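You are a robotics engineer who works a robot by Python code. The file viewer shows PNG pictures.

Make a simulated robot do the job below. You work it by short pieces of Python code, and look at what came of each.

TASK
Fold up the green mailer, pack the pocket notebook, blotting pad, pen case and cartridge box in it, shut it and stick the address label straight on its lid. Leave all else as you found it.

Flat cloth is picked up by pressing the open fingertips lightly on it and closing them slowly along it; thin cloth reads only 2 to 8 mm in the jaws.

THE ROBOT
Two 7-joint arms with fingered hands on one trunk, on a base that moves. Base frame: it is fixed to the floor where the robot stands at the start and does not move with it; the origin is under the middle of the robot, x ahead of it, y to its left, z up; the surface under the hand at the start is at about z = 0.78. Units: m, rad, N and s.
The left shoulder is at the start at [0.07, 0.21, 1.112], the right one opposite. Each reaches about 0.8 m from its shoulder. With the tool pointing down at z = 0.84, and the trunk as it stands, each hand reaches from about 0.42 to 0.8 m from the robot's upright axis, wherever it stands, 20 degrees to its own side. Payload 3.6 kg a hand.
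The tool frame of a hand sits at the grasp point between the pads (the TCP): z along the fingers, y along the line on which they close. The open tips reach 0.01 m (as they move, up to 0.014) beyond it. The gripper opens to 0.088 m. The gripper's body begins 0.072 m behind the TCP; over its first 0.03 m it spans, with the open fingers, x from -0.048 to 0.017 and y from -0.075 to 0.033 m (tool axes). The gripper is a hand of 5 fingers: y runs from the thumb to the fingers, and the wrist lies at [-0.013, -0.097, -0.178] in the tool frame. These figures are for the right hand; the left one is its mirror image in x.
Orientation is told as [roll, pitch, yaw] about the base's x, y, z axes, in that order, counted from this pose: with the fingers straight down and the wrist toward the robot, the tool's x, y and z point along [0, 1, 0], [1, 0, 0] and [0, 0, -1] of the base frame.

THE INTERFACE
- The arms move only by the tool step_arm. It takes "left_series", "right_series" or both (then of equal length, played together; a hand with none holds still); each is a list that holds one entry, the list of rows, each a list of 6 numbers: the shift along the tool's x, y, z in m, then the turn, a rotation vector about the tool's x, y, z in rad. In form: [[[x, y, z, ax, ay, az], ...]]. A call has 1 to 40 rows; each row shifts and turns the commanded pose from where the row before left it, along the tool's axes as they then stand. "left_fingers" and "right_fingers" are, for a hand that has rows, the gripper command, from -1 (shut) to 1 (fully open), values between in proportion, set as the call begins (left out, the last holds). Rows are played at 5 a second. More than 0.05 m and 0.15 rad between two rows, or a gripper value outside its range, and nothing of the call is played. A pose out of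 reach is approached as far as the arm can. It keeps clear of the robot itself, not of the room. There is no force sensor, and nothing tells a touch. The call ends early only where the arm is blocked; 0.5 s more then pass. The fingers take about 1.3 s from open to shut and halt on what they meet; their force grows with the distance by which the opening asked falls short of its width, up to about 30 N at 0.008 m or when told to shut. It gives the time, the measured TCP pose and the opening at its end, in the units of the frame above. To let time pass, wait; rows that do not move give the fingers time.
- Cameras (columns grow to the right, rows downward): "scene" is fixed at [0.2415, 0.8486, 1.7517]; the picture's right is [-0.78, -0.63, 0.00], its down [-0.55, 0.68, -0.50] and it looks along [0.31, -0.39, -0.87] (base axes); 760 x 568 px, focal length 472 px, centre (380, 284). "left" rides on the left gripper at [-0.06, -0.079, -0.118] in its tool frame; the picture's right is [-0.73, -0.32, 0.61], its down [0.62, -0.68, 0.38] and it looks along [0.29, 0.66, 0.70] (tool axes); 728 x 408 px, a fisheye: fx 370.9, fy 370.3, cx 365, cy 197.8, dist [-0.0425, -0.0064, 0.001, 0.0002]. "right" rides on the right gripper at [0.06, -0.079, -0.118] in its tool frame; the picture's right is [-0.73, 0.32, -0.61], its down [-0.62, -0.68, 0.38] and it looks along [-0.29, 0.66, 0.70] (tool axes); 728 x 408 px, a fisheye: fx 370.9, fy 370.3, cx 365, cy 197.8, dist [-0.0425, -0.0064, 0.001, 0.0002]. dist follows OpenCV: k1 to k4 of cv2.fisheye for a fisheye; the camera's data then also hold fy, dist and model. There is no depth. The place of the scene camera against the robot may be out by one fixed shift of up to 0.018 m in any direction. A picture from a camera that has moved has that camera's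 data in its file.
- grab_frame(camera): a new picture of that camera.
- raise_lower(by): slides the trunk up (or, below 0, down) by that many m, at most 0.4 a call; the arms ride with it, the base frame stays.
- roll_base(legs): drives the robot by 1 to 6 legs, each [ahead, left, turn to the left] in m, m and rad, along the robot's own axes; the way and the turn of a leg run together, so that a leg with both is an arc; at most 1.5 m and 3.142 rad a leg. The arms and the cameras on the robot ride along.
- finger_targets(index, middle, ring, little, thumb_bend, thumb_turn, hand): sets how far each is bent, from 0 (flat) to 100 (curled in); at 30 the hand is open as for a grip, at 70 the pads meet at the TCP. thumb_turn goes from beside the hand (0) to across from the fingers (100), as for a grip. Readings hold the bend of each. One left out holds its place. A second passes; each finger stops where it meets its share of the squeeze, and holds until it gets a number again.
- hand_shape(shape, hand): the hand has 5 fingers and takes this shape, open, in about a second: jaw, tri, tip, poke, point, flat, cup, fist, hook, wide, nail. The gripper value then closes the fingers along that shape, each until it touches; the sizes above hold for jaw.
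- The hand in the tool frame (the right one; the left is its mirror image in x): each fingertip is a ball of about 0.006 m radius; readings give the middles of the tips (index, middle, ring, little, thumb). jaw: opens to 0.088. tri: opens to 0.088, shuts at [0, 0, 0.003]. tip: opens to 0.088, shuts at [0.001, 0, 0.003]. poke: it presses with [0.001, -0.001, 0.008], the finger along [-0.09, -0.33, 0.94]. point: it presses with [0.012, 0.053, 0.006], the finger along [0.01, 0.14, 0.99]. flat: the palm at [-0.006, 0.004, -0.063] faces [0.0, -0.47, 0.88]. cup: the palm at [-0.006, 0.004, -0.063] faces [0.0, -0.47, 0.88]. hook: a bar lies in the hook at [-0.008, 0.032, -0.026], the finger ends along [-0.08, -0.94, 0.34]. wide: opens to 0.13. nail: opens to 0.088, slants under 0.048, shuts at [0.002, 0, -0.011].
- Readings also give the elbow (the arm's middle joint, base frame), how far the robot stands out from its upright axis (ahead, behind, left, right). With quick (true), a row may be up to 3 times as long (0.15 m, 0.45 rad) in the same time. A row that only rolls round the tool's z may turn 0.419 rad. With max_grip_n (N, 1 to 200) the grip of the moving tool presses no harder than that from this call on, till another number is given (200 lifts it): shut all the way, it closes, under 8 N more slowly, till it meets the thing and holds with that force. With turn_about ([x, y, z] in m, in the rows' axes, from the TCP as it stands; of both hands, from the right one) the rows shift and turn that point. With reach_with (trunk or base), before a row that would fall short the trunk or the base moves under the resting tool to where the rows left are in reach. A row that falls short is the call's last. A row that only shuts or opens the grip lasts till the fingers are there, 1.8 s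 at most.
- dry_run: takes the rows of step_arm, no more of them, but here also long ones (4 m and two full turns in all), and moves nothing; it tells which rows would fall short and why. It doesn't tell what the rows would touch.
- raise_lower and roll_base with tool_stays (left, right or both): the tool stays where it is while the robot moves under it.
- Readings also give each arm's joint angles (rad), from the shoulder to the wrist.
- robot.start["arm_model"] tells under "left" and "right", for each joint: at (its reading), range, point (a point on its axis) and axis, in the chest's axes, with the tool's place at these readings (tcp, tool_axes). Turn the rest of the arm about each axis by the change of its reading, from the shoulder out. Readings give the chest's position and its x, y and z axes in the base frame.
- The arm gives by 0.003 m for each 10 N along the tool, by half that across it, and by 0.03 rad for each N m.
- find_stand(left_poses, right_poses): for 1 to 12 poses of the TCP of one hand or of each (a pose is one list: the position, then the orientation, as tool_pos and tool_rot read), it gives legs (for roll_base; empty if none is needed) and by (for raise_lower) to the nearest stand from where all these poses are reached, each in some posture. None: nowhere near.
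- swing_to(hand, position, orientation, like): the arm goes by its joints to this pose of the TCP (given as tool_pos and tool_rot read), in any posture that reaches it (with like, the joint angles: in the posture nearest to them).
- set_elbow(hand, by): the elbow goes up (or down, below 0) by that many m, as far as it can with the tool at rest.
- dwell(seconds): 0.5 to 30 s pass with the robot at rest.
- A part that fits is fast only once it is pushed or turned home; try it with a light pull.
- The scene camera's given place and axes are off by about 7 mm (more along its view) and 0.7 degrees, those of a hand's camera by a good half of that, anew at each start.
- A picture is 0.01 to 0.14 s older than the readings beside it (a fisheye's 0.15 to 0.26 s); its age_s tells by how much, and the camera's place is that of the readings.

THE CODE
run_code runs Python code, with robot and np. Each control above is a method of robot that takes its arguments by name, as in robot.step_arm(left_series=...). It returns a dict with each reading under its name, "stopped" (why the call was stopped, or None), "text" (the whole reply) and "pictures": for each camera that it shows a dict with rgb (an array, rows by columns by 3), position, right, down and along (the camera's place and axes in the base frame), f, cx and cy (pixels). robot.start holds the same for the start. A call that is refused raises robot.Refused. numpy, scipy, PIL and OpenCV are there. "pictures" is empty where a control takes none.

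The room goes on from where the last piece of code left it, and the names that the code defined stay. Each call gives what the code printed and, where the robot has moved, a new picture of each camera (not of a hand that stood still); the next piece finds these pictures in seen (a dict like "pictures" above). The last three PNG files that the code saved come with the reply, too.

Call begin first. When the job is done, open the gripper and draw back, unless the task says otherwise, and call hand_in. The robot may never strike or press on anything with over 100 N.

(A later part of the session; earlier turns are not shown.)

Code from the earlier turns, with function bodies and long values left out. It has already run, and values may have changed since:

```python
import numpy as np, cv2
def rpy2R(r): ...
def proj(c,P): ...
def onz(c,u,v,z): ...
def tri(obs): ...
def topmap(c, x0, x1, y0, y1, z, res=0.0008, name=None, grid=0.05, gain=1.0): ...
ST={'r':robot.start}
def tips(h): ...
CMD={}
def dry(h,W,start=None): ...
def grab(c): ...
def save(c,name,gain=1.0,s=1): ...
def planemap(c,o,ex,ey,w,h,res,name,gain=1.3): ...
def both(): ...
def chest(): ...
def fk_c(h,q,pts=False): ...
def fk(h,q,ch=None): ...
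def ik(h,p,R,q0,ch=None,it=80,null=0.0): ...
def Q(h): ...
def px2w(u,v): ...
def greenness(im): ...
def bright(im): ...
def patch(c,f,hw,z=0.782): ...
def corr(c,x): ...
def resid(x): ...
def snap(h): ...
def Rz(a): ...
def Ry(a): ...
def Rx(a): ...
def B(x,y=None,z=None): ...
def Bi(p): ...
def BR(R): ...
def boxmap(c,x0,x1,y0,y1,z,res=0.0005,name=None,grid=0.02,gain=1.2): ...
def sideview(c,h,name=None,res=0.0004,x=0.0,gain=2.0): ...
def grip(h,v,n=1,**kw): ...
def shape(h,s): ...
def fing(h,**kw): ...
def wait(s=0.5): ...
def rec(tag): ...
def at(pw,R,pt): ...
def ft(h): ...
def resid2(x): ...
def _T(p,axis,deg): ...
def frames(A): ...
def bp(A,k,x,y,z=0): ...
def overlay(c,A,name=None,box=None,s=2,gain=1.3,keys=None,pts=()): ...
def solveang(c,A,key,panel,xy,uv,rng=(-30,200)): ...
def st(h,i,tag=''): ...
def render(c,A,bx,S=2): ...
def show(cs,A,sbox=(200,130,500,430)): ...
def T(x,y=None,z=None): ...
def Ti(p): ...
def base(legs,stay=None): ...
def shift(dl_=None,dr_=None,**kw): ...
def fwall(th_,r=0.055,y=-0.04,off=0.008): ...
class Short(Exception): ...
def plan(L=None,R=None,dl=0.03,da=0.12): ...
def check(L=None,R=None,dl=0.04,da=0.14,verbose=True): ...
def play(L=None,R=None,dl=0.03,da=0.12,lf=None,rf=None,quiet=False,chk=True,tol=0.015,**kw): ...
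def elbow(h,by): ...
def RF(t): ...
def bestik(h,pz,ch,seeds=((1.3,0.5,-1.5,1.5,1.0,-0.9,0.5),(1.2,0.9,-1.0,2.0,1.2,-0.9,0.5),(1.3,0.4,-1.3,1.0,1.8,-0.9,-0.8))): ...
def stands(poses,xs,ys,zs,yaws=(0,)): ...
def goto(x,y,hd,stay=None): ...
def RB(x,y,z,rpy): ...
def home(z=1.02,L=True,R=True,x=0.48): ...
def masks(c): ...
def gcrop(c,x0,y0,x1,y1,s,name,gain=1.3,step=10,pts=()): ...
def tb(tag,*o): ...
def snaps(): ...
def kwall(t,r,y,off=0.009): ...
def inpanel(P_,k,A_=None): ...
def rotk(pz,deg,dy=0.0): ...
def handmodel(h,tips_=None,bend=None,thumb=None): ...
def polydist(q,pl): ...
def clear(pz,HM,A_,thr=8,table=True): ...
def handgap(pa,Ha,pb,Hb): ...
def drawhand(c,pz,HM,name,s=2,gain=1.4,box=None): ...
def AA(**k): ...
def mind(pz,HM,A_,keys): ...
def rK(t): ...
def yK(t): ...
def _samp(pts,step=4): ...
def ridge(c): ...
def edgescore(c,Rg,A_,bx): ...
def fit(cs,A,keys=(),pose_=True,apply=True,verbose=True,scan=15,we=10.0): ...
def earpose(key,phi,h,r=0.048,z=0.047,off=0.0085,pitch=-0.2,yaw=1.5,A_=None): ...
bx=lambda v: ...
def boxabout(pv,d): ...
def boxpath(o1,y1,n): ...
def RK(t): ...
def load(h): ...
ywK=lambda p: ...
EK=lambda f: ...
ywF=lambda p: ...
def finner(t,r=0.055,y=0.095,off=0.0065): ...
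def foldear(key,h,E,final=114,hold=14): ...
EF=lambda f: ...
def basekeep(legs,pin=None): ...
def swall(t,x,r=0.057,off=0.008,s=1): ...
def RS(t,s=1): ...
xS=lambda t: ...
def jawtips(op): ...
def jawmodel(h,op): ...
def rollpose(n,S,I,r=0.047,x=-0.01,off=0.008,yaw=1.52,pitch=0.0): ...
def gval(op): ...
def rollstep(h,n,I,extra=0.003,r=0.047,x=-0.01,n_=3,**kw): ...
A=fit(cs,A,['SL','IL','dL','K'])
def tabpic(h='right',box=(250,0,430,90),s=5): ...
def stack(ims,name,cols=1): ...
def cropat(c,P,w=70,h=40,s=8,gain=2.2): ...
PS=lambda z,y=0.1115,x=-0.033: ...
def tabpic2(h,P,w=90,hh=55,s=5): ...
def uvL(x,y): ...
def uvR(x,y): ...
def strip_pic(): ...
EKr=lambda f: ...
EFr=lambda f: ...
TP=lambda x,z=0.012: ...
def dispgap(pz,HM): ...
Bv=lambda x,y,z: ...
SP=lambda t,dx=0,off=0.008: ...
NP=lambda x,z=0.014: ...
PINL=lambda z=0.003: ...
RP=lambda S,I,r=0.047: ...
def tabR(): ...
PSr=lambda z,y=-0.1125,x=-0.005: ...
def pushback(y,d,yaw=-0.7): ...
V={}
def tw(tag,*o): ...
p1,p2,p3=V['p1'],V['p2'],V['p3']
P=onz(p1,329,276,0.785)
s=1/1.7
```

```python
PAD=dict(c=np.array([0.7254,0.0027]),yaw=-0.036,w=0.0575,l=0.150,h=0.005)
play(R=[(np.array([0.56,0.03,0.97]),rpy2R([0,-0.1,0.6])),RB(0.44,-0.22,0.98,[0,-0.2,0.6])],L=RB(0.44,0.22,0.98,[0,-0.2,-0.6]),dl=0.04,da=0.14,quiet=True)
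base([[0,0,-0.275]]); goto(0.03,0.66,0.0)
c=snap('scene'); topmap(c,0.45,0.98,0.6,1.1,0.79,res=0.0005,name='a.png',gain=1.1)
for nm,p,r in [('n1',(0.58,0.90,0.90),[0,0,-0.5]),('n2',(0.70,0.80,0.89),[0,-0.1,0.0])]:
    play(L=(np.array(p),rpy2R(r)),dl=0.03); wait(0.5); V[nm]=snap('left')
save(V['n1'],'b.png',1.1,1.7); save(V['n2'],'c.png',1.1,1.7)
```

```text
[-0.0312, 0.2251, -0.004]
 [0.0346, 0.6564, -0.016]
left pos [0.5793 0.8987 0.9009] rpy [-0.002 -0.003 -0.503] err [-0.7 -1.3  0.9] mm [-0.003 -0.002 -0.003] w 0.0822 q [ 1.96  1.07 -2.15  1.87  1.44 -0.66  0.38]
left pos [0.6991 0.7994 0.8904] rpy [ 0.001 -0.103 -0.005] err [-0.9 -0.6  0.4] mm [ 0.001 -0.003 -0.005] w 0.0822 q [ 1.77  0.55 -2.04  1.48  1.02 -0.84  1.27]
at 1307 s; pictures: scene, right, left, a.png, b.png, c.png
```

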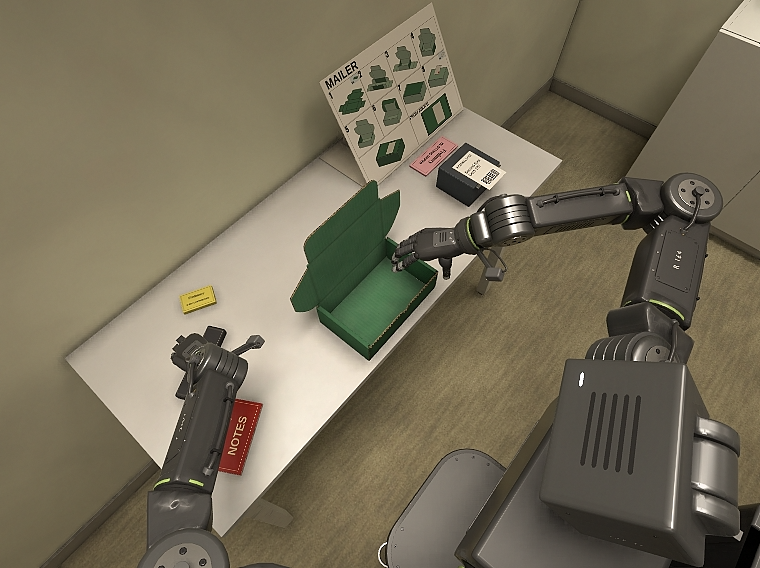

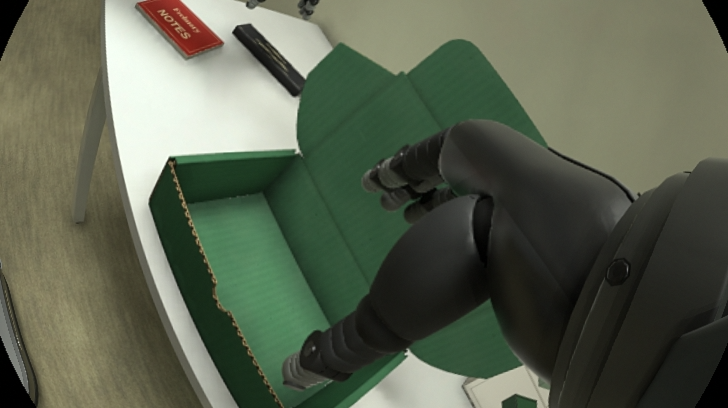

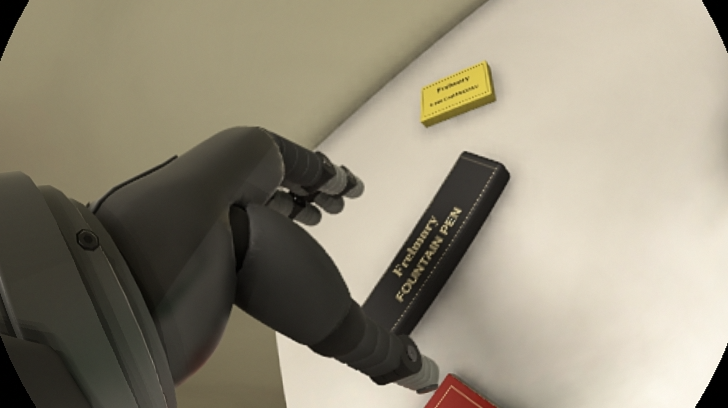

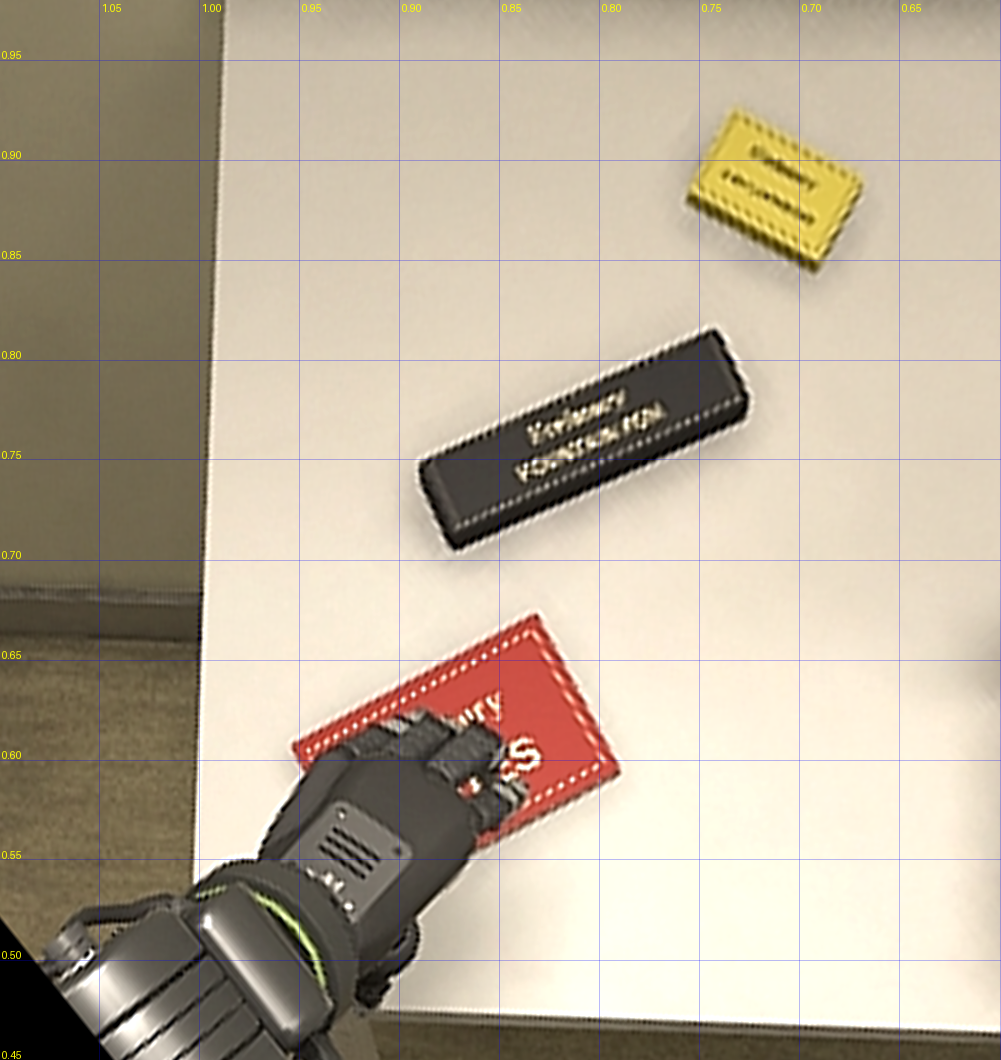

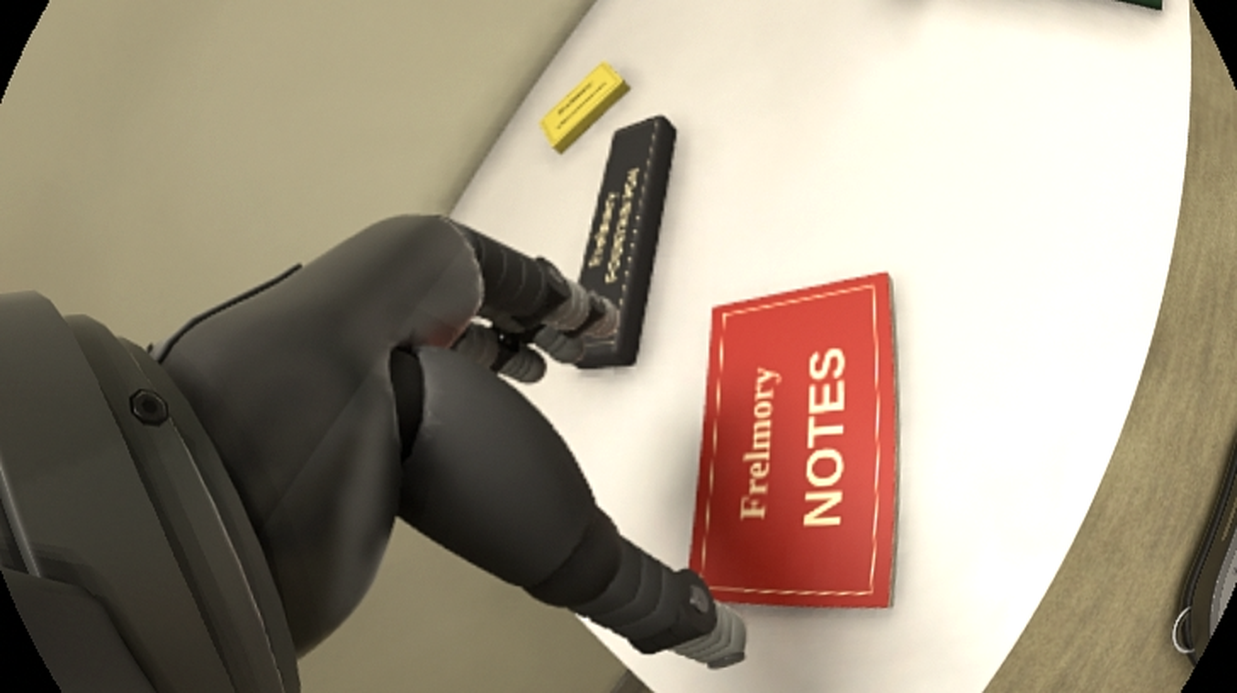

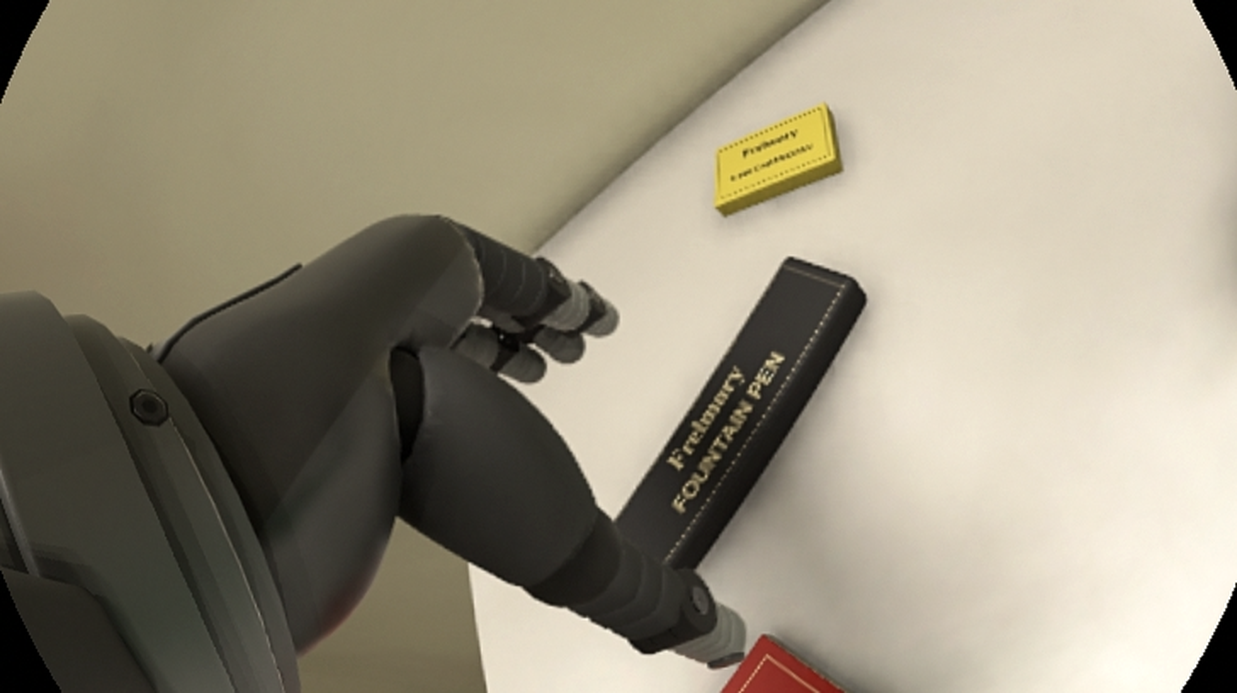

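```python
n1,n2=V['n1'],V['n2']; cr=snap('right'); s=1/1.7
def o(c,x,y): return (c,x*s-0.2,y*s-0.2)
tw('nb far-right top',o(n1,712,308),o(n2,764,635),(cr,223.5,42))
tw('nb near-right top',o(n1,888,273),(cr,187,53))
for z in (0.788,0.790,0.792):
    Pn=np.array([onz(n1,x*s-0.2,y*s-0.2,z) for x,y in ((712,308),(888,273),(889,607))]); print(z,np.round(Pn,4),np.linalg.norm(Pn[0]-Pn[1]),np.linalg.norm(Pn[2]-Pn[1]))
tw('cart near-left top',o(n1,553,145),o(n2,716,205)); tw('cart far-right top',o(n1,606,62),o(n2,826,102)); tw('cart near-right top',o(n1,624,80),o(n2,836,156)); tw('cart near-right bot',o(n1,630,88),o(n2,843,171))
tw('pen far-right top',o(n1,614,131),o(n2,788,258)); tw('pen near-right top',o(n1,661,116),o(n2,853,279))
topmap(n1,0.52,0.70,0.77,0.98,0.790,res=0.00025,name='a.png',grid=0.02)
topmap(n2,0.69,0.95,0.65,0.91,0.797,res=0.0003,name='b.png',grid=0.02,gain=1.3)
gcrop(cr,125,0,315,105,6,'c.png',1.3,10)
```

```text
nb far-right top [0.6727 0.8328 0.789 ] [0.2 1.  0.8]
nb near-right top [0.5921 0.7921 0.7924] [0.3 0.3]
0.788 [[0.6734 0.8327 0.788 ]
 [0.5939 0.7904 0.788 ]
 [0.528  0.9124 0.788 ]] 0.0900800550815915 0.13871093883895363
0.79 [[0.6718 0.8332 0.79  ]
 [0.5929 0.7912 0.79  ]
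 [0.5276 0.9122 0.79  ]] 0.08931241204294119 0.13752887376930065
0.792 [[0.6701 0.8336 0.792 ]
 [0.5919 0.792  0.792 ]
 [0.5271 0.912  0.792 ]] 0.08854476900429097 0.13634680869964763
cart near-left top [0.8832 0.7552 0.791 ] [0.7 0.7]
cart far-right top [0.8957 0.6662 0.7848] [1.4 1.4]
cart near-right top [0.8526 0.6888 0.7872] [1.1 1.1]
cart near-right bot [0.8491 0.6913 0.7802] [0.3 0.3]
pen far-right top [0.8095 0.7434 0.7985] [0.1 0.1]
pen near-right top [0.7775 0.727  0.7957] [0.4 0.4]
at 1307 s; pictures: a.png, b.png, c.png
```

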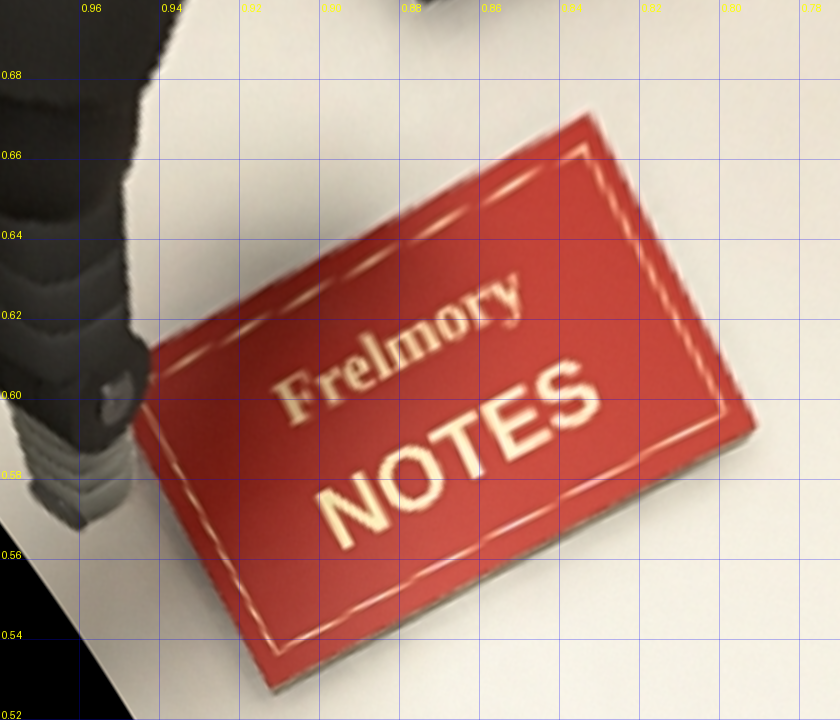

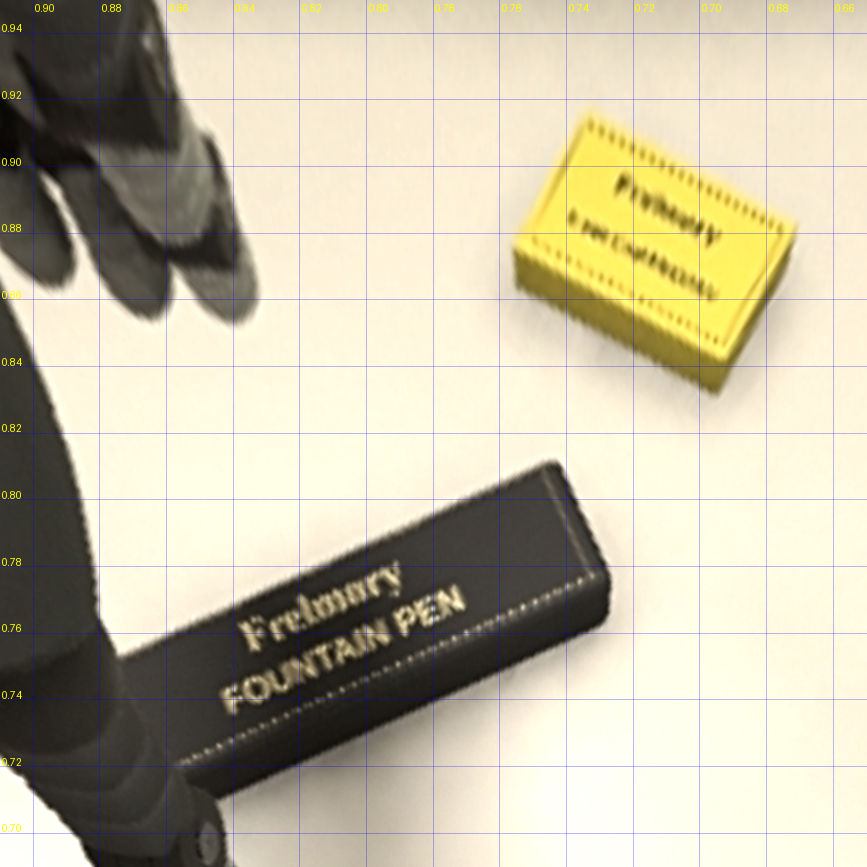

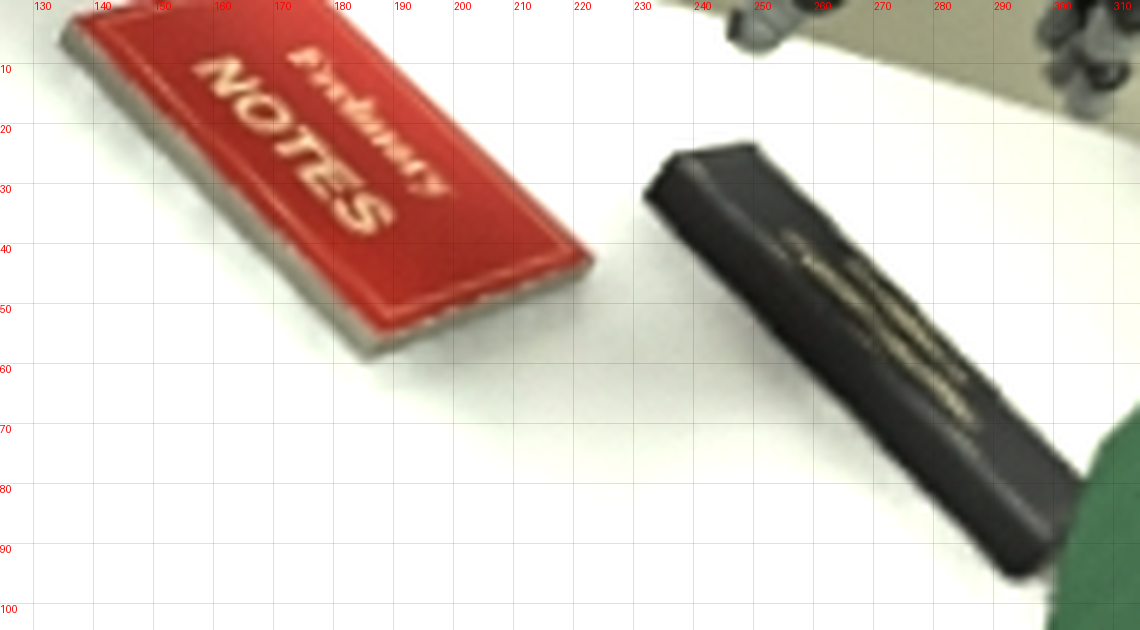

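```python
NB=dict(c=np.array([0.600,0.8727]),yaw=0.489,w=0.0895,l=0.138,h=0.009)
Rn=rpy2R([0,0,NB['yaw']])
play(L=(np.array([0.600,0.8727,0.86]),Rn),dl=0.03)
shape('left','wide')
for v in (1.0,0.7,0.5,0.35):
    grip('left',v,n=3); print(v,ST['r']['left_grip_width'],np.round(np.array(ft('left'))*1000,1).tolist())
```

```text
left pos [0.5998 0.8727 0.8603] rpy [-0.007  0.     0.489] err [-0.2  0.   0.3] mm [-0.006 -0.003  0.   ] w 0.0822 q [ 1.77  0.76 -2.07  1.85  0.93 -1.24  1.79]
1.0 0.1292 [[-4.6, 70.4, -11.9], [9.0, 70.9, -10.1], [23.0, 70.5, -13.8], [38.1, 64.8, -31.6], [-0.1, -70.9, -13.1]]
0.7 0.1097 [[-4.5, 60.6, -3.7], [8.7, 61.9, -3.1], [23.0, 61.3, -6.9], [36.5, 56.4, -22.8], [0.0, -60.9, -5.1]]
0.5 0.0976 [[-3.8, 53.2, -1.2], [9.1, 54.2, 0.8], [22.4, 55.0, -3.0], [35.5, 53.9, -20.4], [-0.3, -55.5, -0.7]]
0.35 0.0812 [[-4.2, 48.8, 3.0], [9.0, 50.3, 3.3], [23.1, 50.3, -0.4], [36.3, 48.0, -16.2], [-0.2, -49.2, 1.3]]
at 1314 s; pictures: scene, left
```

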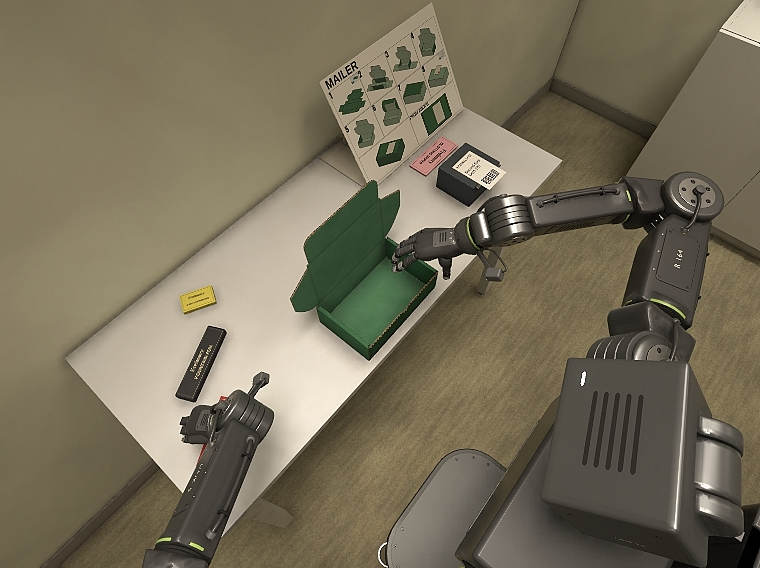

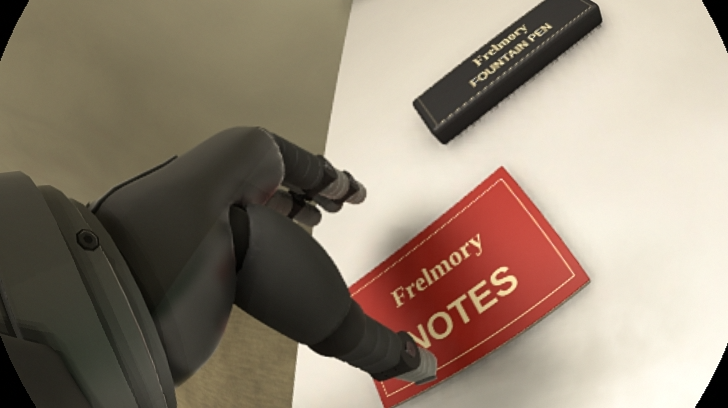

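```python
wait(0.5); c=snap('left')
Pn=np.array([onz(c,u,v,0.789) for u,v in ((502,166.5),(591,280),(386,407))]); print(np.round(Pn,4))
e1=Pn[0]-Pn[1]; print(np.linalg.norm(e1),np.arctan2(e1[1],e1[0]), 'offset across', ((Pn[0]+Pn[1])/2-np.r_[NB['c'],0.789])@Rn[:,1])
grip('left',0.57,n=3)
g=lambda z: at(np.r_[NB['c'],z],Rn,[0.002,0,0])
play(L=[g(0.81),g(0.795)],dl=0.012); play(L=g(0.788),dl=0.003)
print(np.round(tips('left'),4)); wait(0.5); save(snap('left'),'a.png',1.1,1.7)
```

```text
[[0.6749 0.8316 0.789 ]
 [0.5963 0.7885 0.789 ]
 [0.532  0.9118 0.789 ]]
0.08968089318855575 0.5012285695428649 offset across 0.0019745327697041864
left pos [0.6025 0.8702 0.7955] rpy [-0.002  0.002  0.486] err [ 1.6 -0.7  0.5] mm [-0.003  0.001 -0.003] w 0.1017 q [ 1.64  0.7  -2.11  1.76  0.82 -1.16  1.88]
left pos [0.6022 0.8707 0.7872] rpy [-0.002  0.002  0.488] err [ 1.3 -0.2 -0.8] mm [-0.003  0.001 -0.001] w 0.1017 q [ 1.63  0.7  -2.12  1.75  0.8  -1.16  1.89]
[[0.6554 0.8927 0.7892]
 [0.6482 0.9061 0.7869]
 [0.6408 0.9176 0.7915]
 [0.6343 0.9289 0.8083]
 [0.5508 0.8433 0.7896]]
at 1320 s; pictures: scene, left, a.png
```

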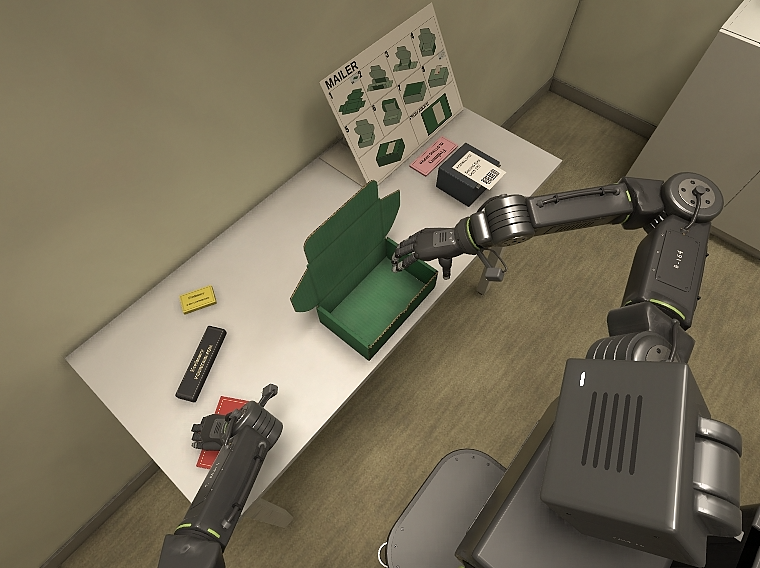

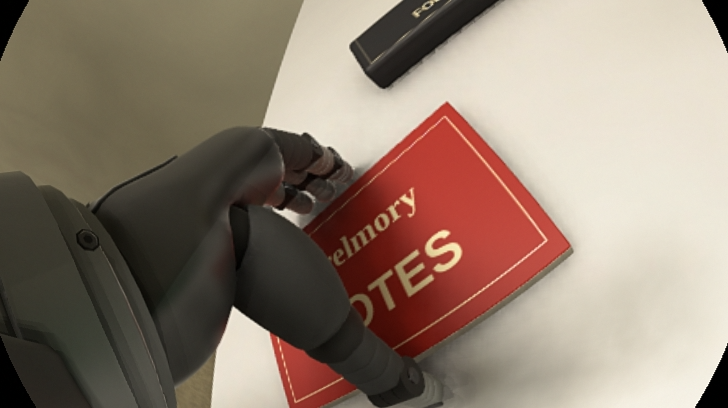

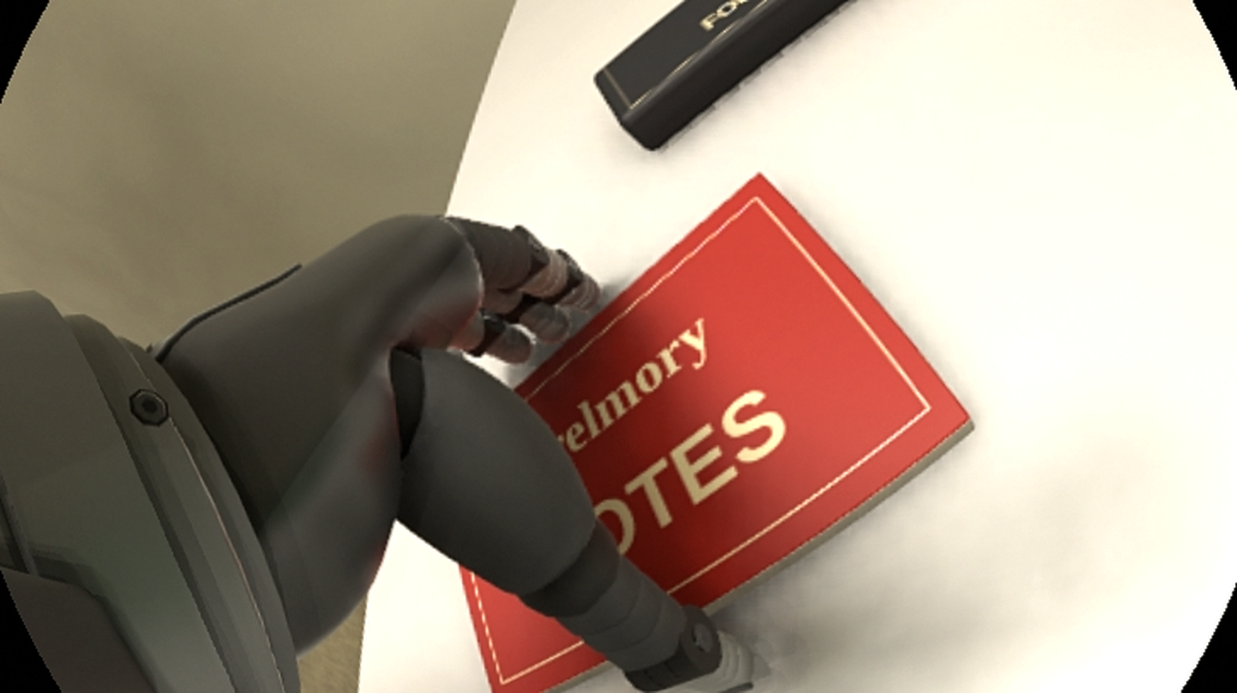

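```python
grip('left',0.1,n=5,max_grip_n=14); wait(0.5)
print(ST['r']['left_grip_width'],np.round(np.array(ft('left'))*1000,1).tolist(),load('left'))
play(L=g(0.80),dl=0.004,quiet=True); play(L=g(0.83),dl=0.01)
wait(1); print(ST['r']['left_grip_width'],np.round(np.array(ft('left'))*1000,1).tolist())
c=snap('left'); save(c,'a.png',1.1,1.7); gcrop(snap('right'),110,0,300,105,6,'c.png',1.3,10)
```

```text
0.0847 [[-5.6, 48.6, 2.5], [9.4, 49.1, 3.1], [23.0, 48.9, -0.4], [36.0, 43.2, -13.2], [0.3, -49.4, 1.9]] (array([0.6, 0.1, 2. ]), array([-3., -1.,  1.]))
left pos [0.5994 0.8707 0.8296] rpy [-0.004  0.002  0.488] err [-1.5 -0.2 -0.4] mm [-0.004 -0.    -0.001] w 0.0844 q [ 1.71  0.73 -2.1   1.8   0.87 -1.2   1.84]
0.0852 [[-5.2, 49.4, 4.0], [9.6, 48.2, 3.1], [23.5, 47.0, -0.1], [36.0, 43.2, -13.2], [-1.2, -48.8, 1.9]]
at 1326 s; pictures: scene, left, a.png, c.png
```

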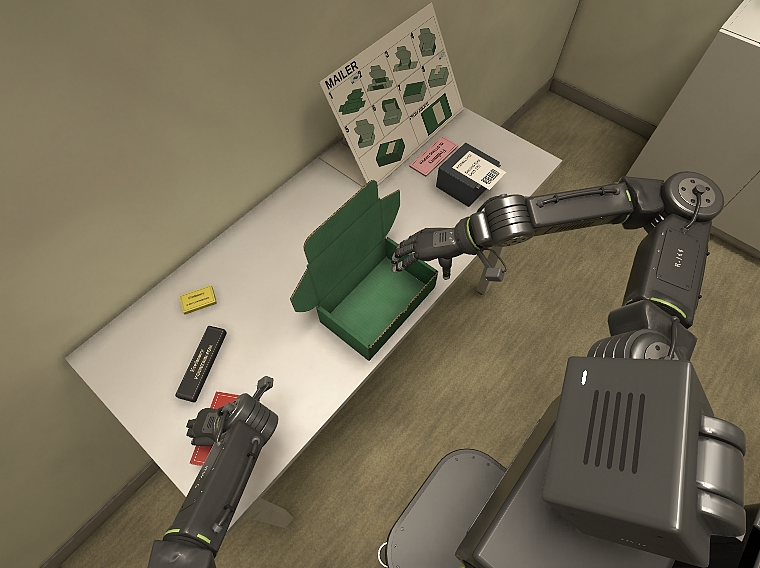

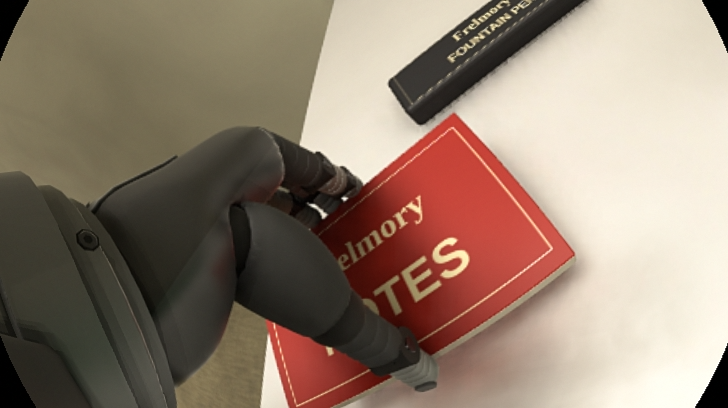

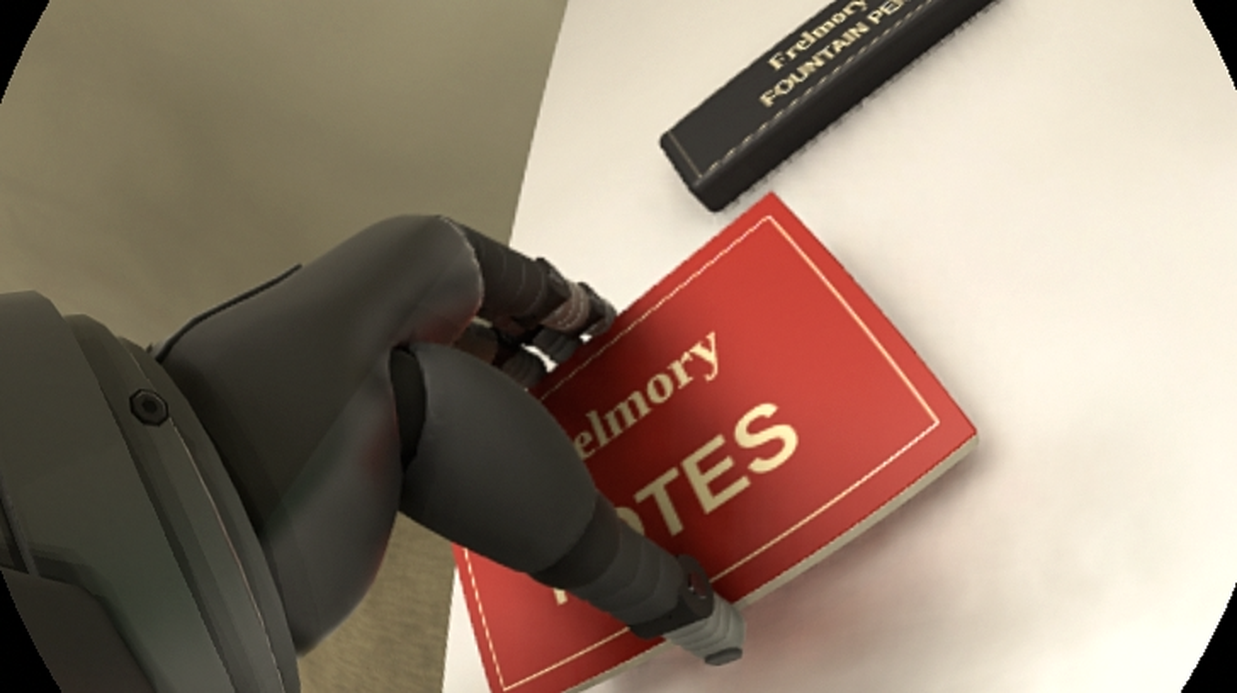

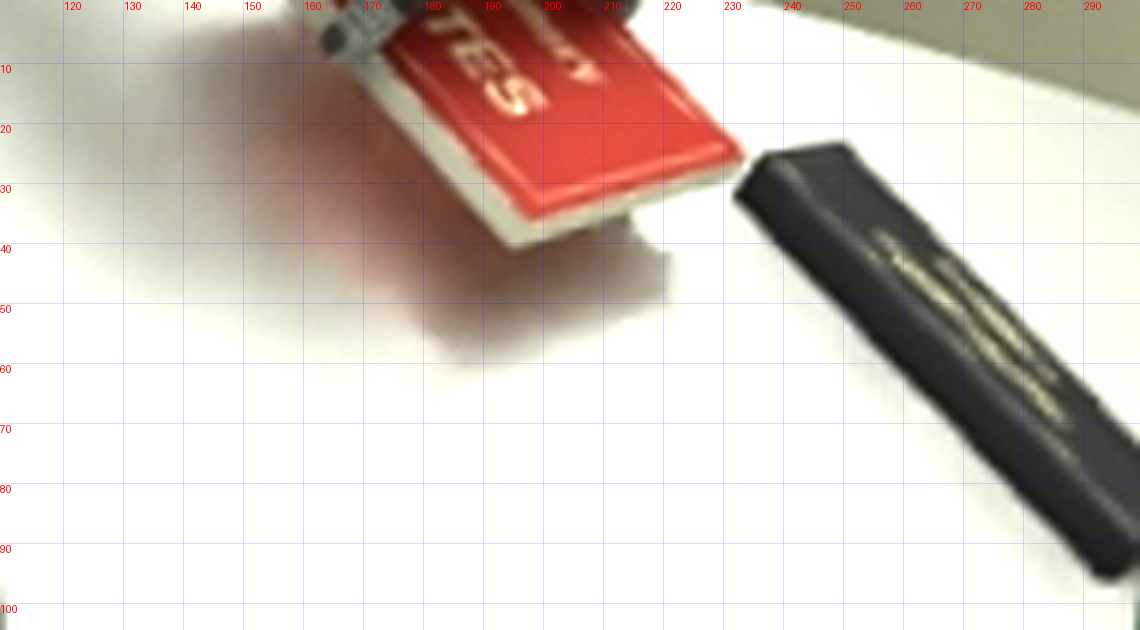

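```python
play(R=RB(0.42,-0.34,0.98,[0,-0.2,0.6]),dl=0.04,quiet=True)
cs=snaps(); A.update(fit(cs,A,['K'],scan=2))
Rb=BR(rpy2R([0,0,0.0])); pl_=lambda x,y,z:at(B(x,y,z),Rb,[0.002,0,0])
HMl=handmodel('left'); print(clear(pl_(0.006,0,0.0095),HMl,A,thr=12))
W=[g(0.90),pl_(-0.01,0.22,0.125),pl_(0.0,0.0,0.12)]
print(check(L=W+[pl_(0.006,0,0.0095)]))
play(L=W,dl=0.025,da=0.08)
play(L=[pl_(0.004,0,0.06),pl_(0.005,0,0.02)],dl=0.012)
cs=snaps(); show(cs,A)
```

```text
box [ 0.5534  0.4606 -0.0261] {'K': 86.5}
['floor:middle 0', 'K:index 11', 'table:middle 2']
check 16 ok
{}
left pos [0.5532 0.4581 0.901 ] rpy [ 0.001  0.001 -0.03 ] err [-0.2 -0.5 -1. ] mm [ 0.001  0.001 -0.004] w 0.0711 q [ 1.62 -0.26 -1.74  1.2   1.03 -1.36  1.55]
left pos [0.5588 0.457  0.8023] rpy [ 0.001  0.    -0.03 ] err [ 0.4 -1.4  0.3] mm [ 0.001 -0.    -0.004] w 0.0711 q [ 1.34 -0.29 -1.73  1.06  0.76 -1.3   1.52]
at 1336 s; pictures: scene, right, left, a.png, b.png, c.png
```

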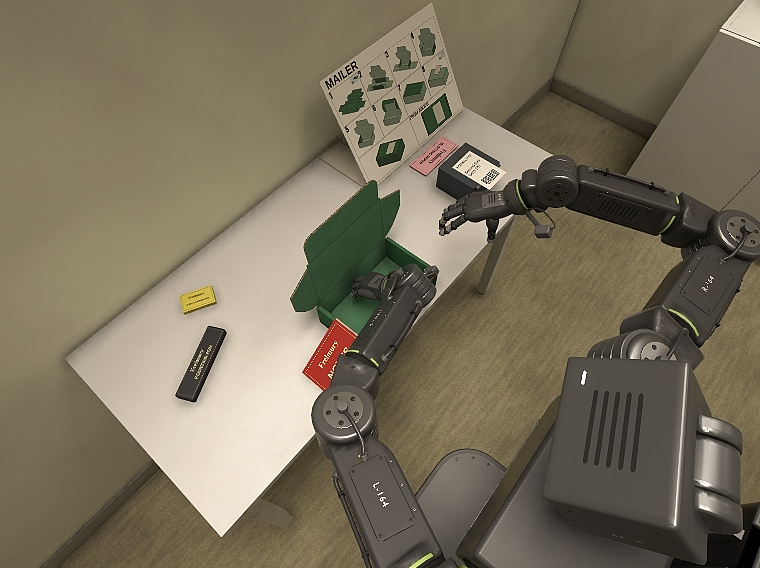

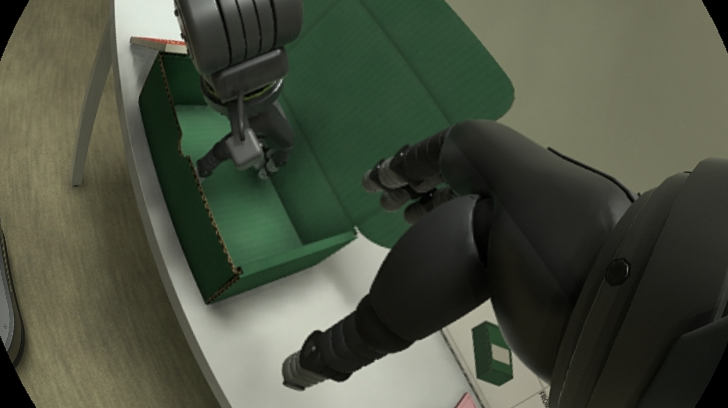

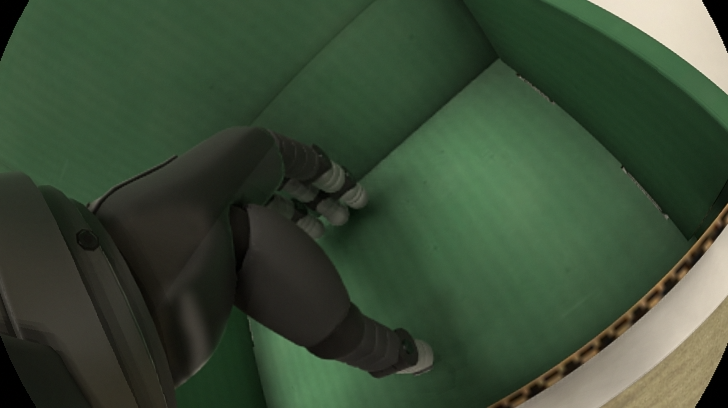

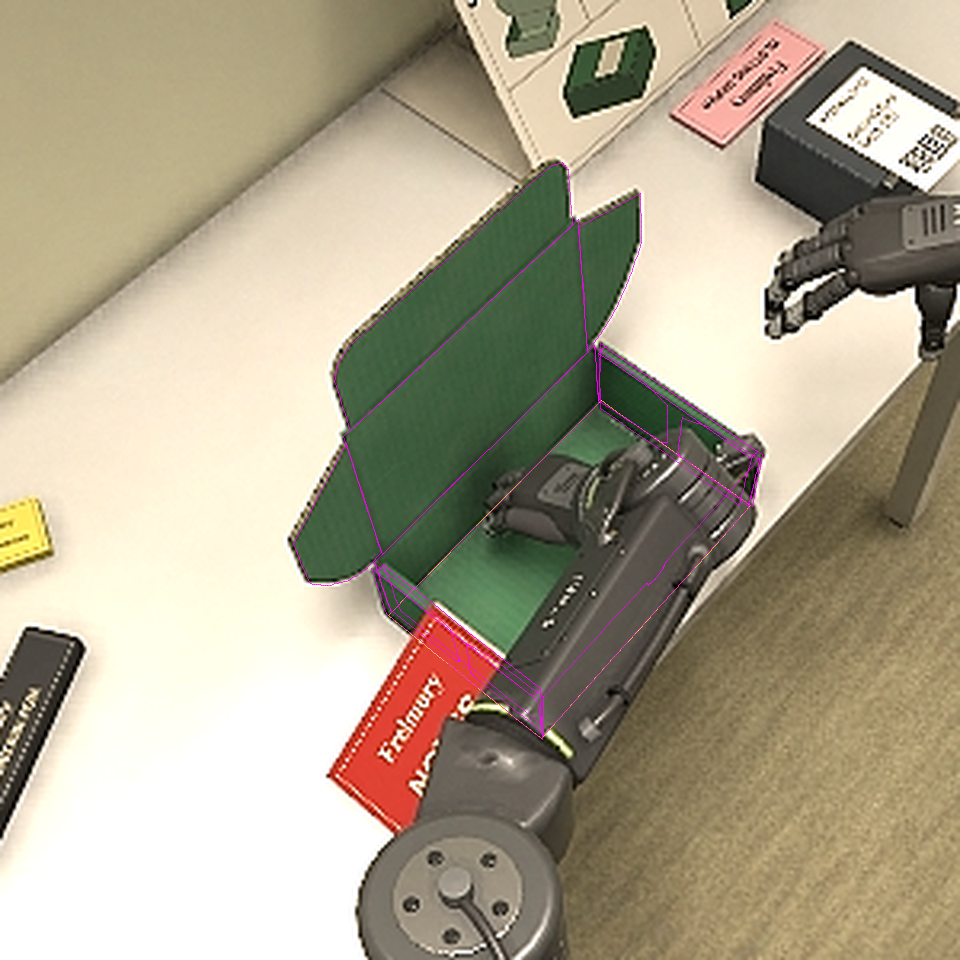

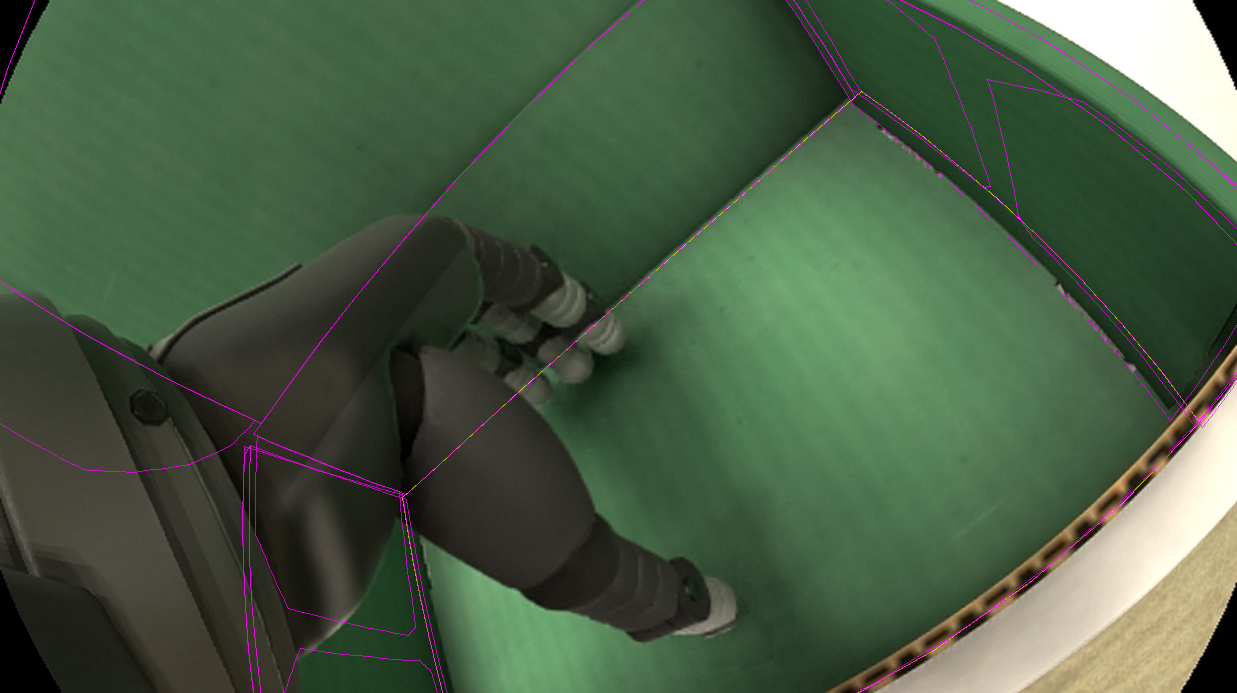

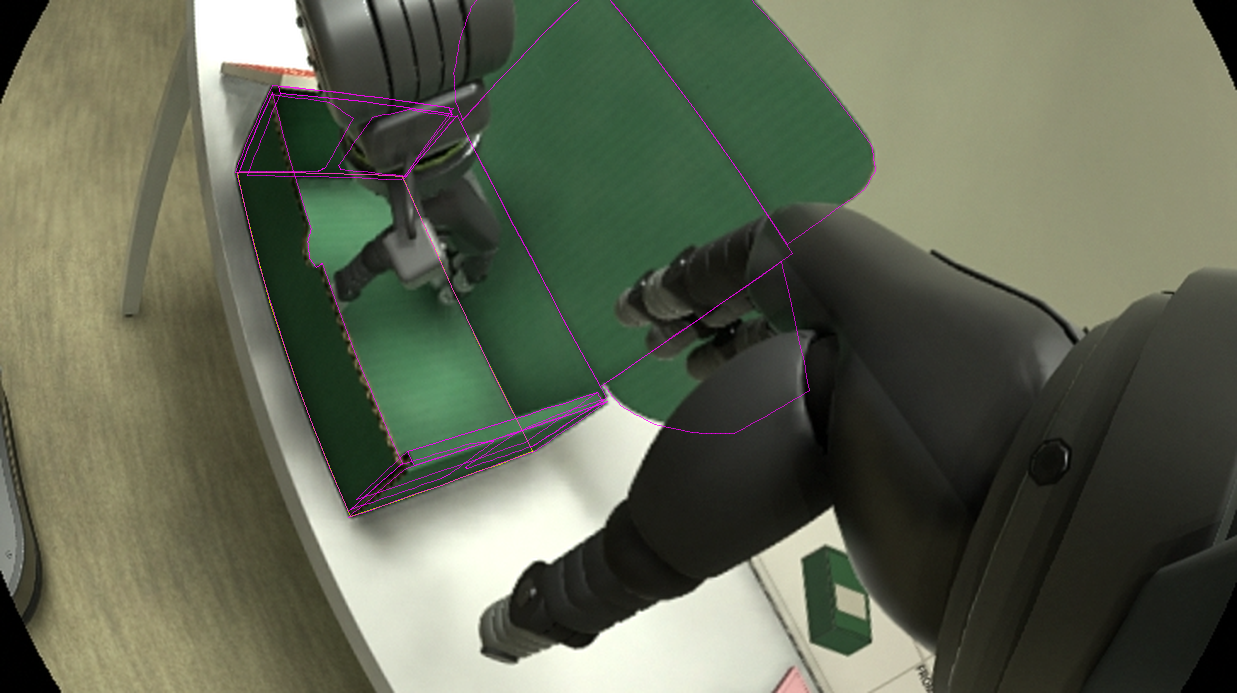

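```python
play(L=[pl_(0.0,0,0.13)],dl=0.02,quiet=True)
play(L=[(B(-0.02,0.12,0.15),BR(rpy2R([0,0,-0.2]))),(B(-0.03,0.27,0.13),BR(rpy2R([0,0,-0.5])))],dl=0.03)
wait(0.5); V['m1']=snap('left'); V['ms']=snap('scene')
play(L=(B(-0.04,0.2,0.12),BR(rpy2R([0,-0.4,0.0]))),dl=0.03); wait(0.5); V['m2']=snap('left')
save(V['m1'],'a.png',1.1,1.7); save(V['m2'],'b.png',1.1,1.7); gcrop(V['ms'],280,290,400,410,8,'c.png',1.2,10)
```

```text
left pos [0.5305 0.728  0.9107] rpy [ 0.002 -0.003 -0.528] err [ 0.  -3.3 -1.3] mm [ 0.    -0.004 -0.002] w 0.0711 q [ 1.78  0.75 -1.9   2.07  1.04 -0.92  1.03]
left pos [0.5177 0.6605 0.9005] rpy [ 0.003 -0.4   -0.029] err [-1.  -1.  -1.5] mm [ 0.003 -0.    -0.002] w 0.0711 q [ 1.98  0.17 -2.26  2.18  0.59 -1.42  2.32]
at 1344 s; pictures: scene, left, a.png, b.png, c.png
```

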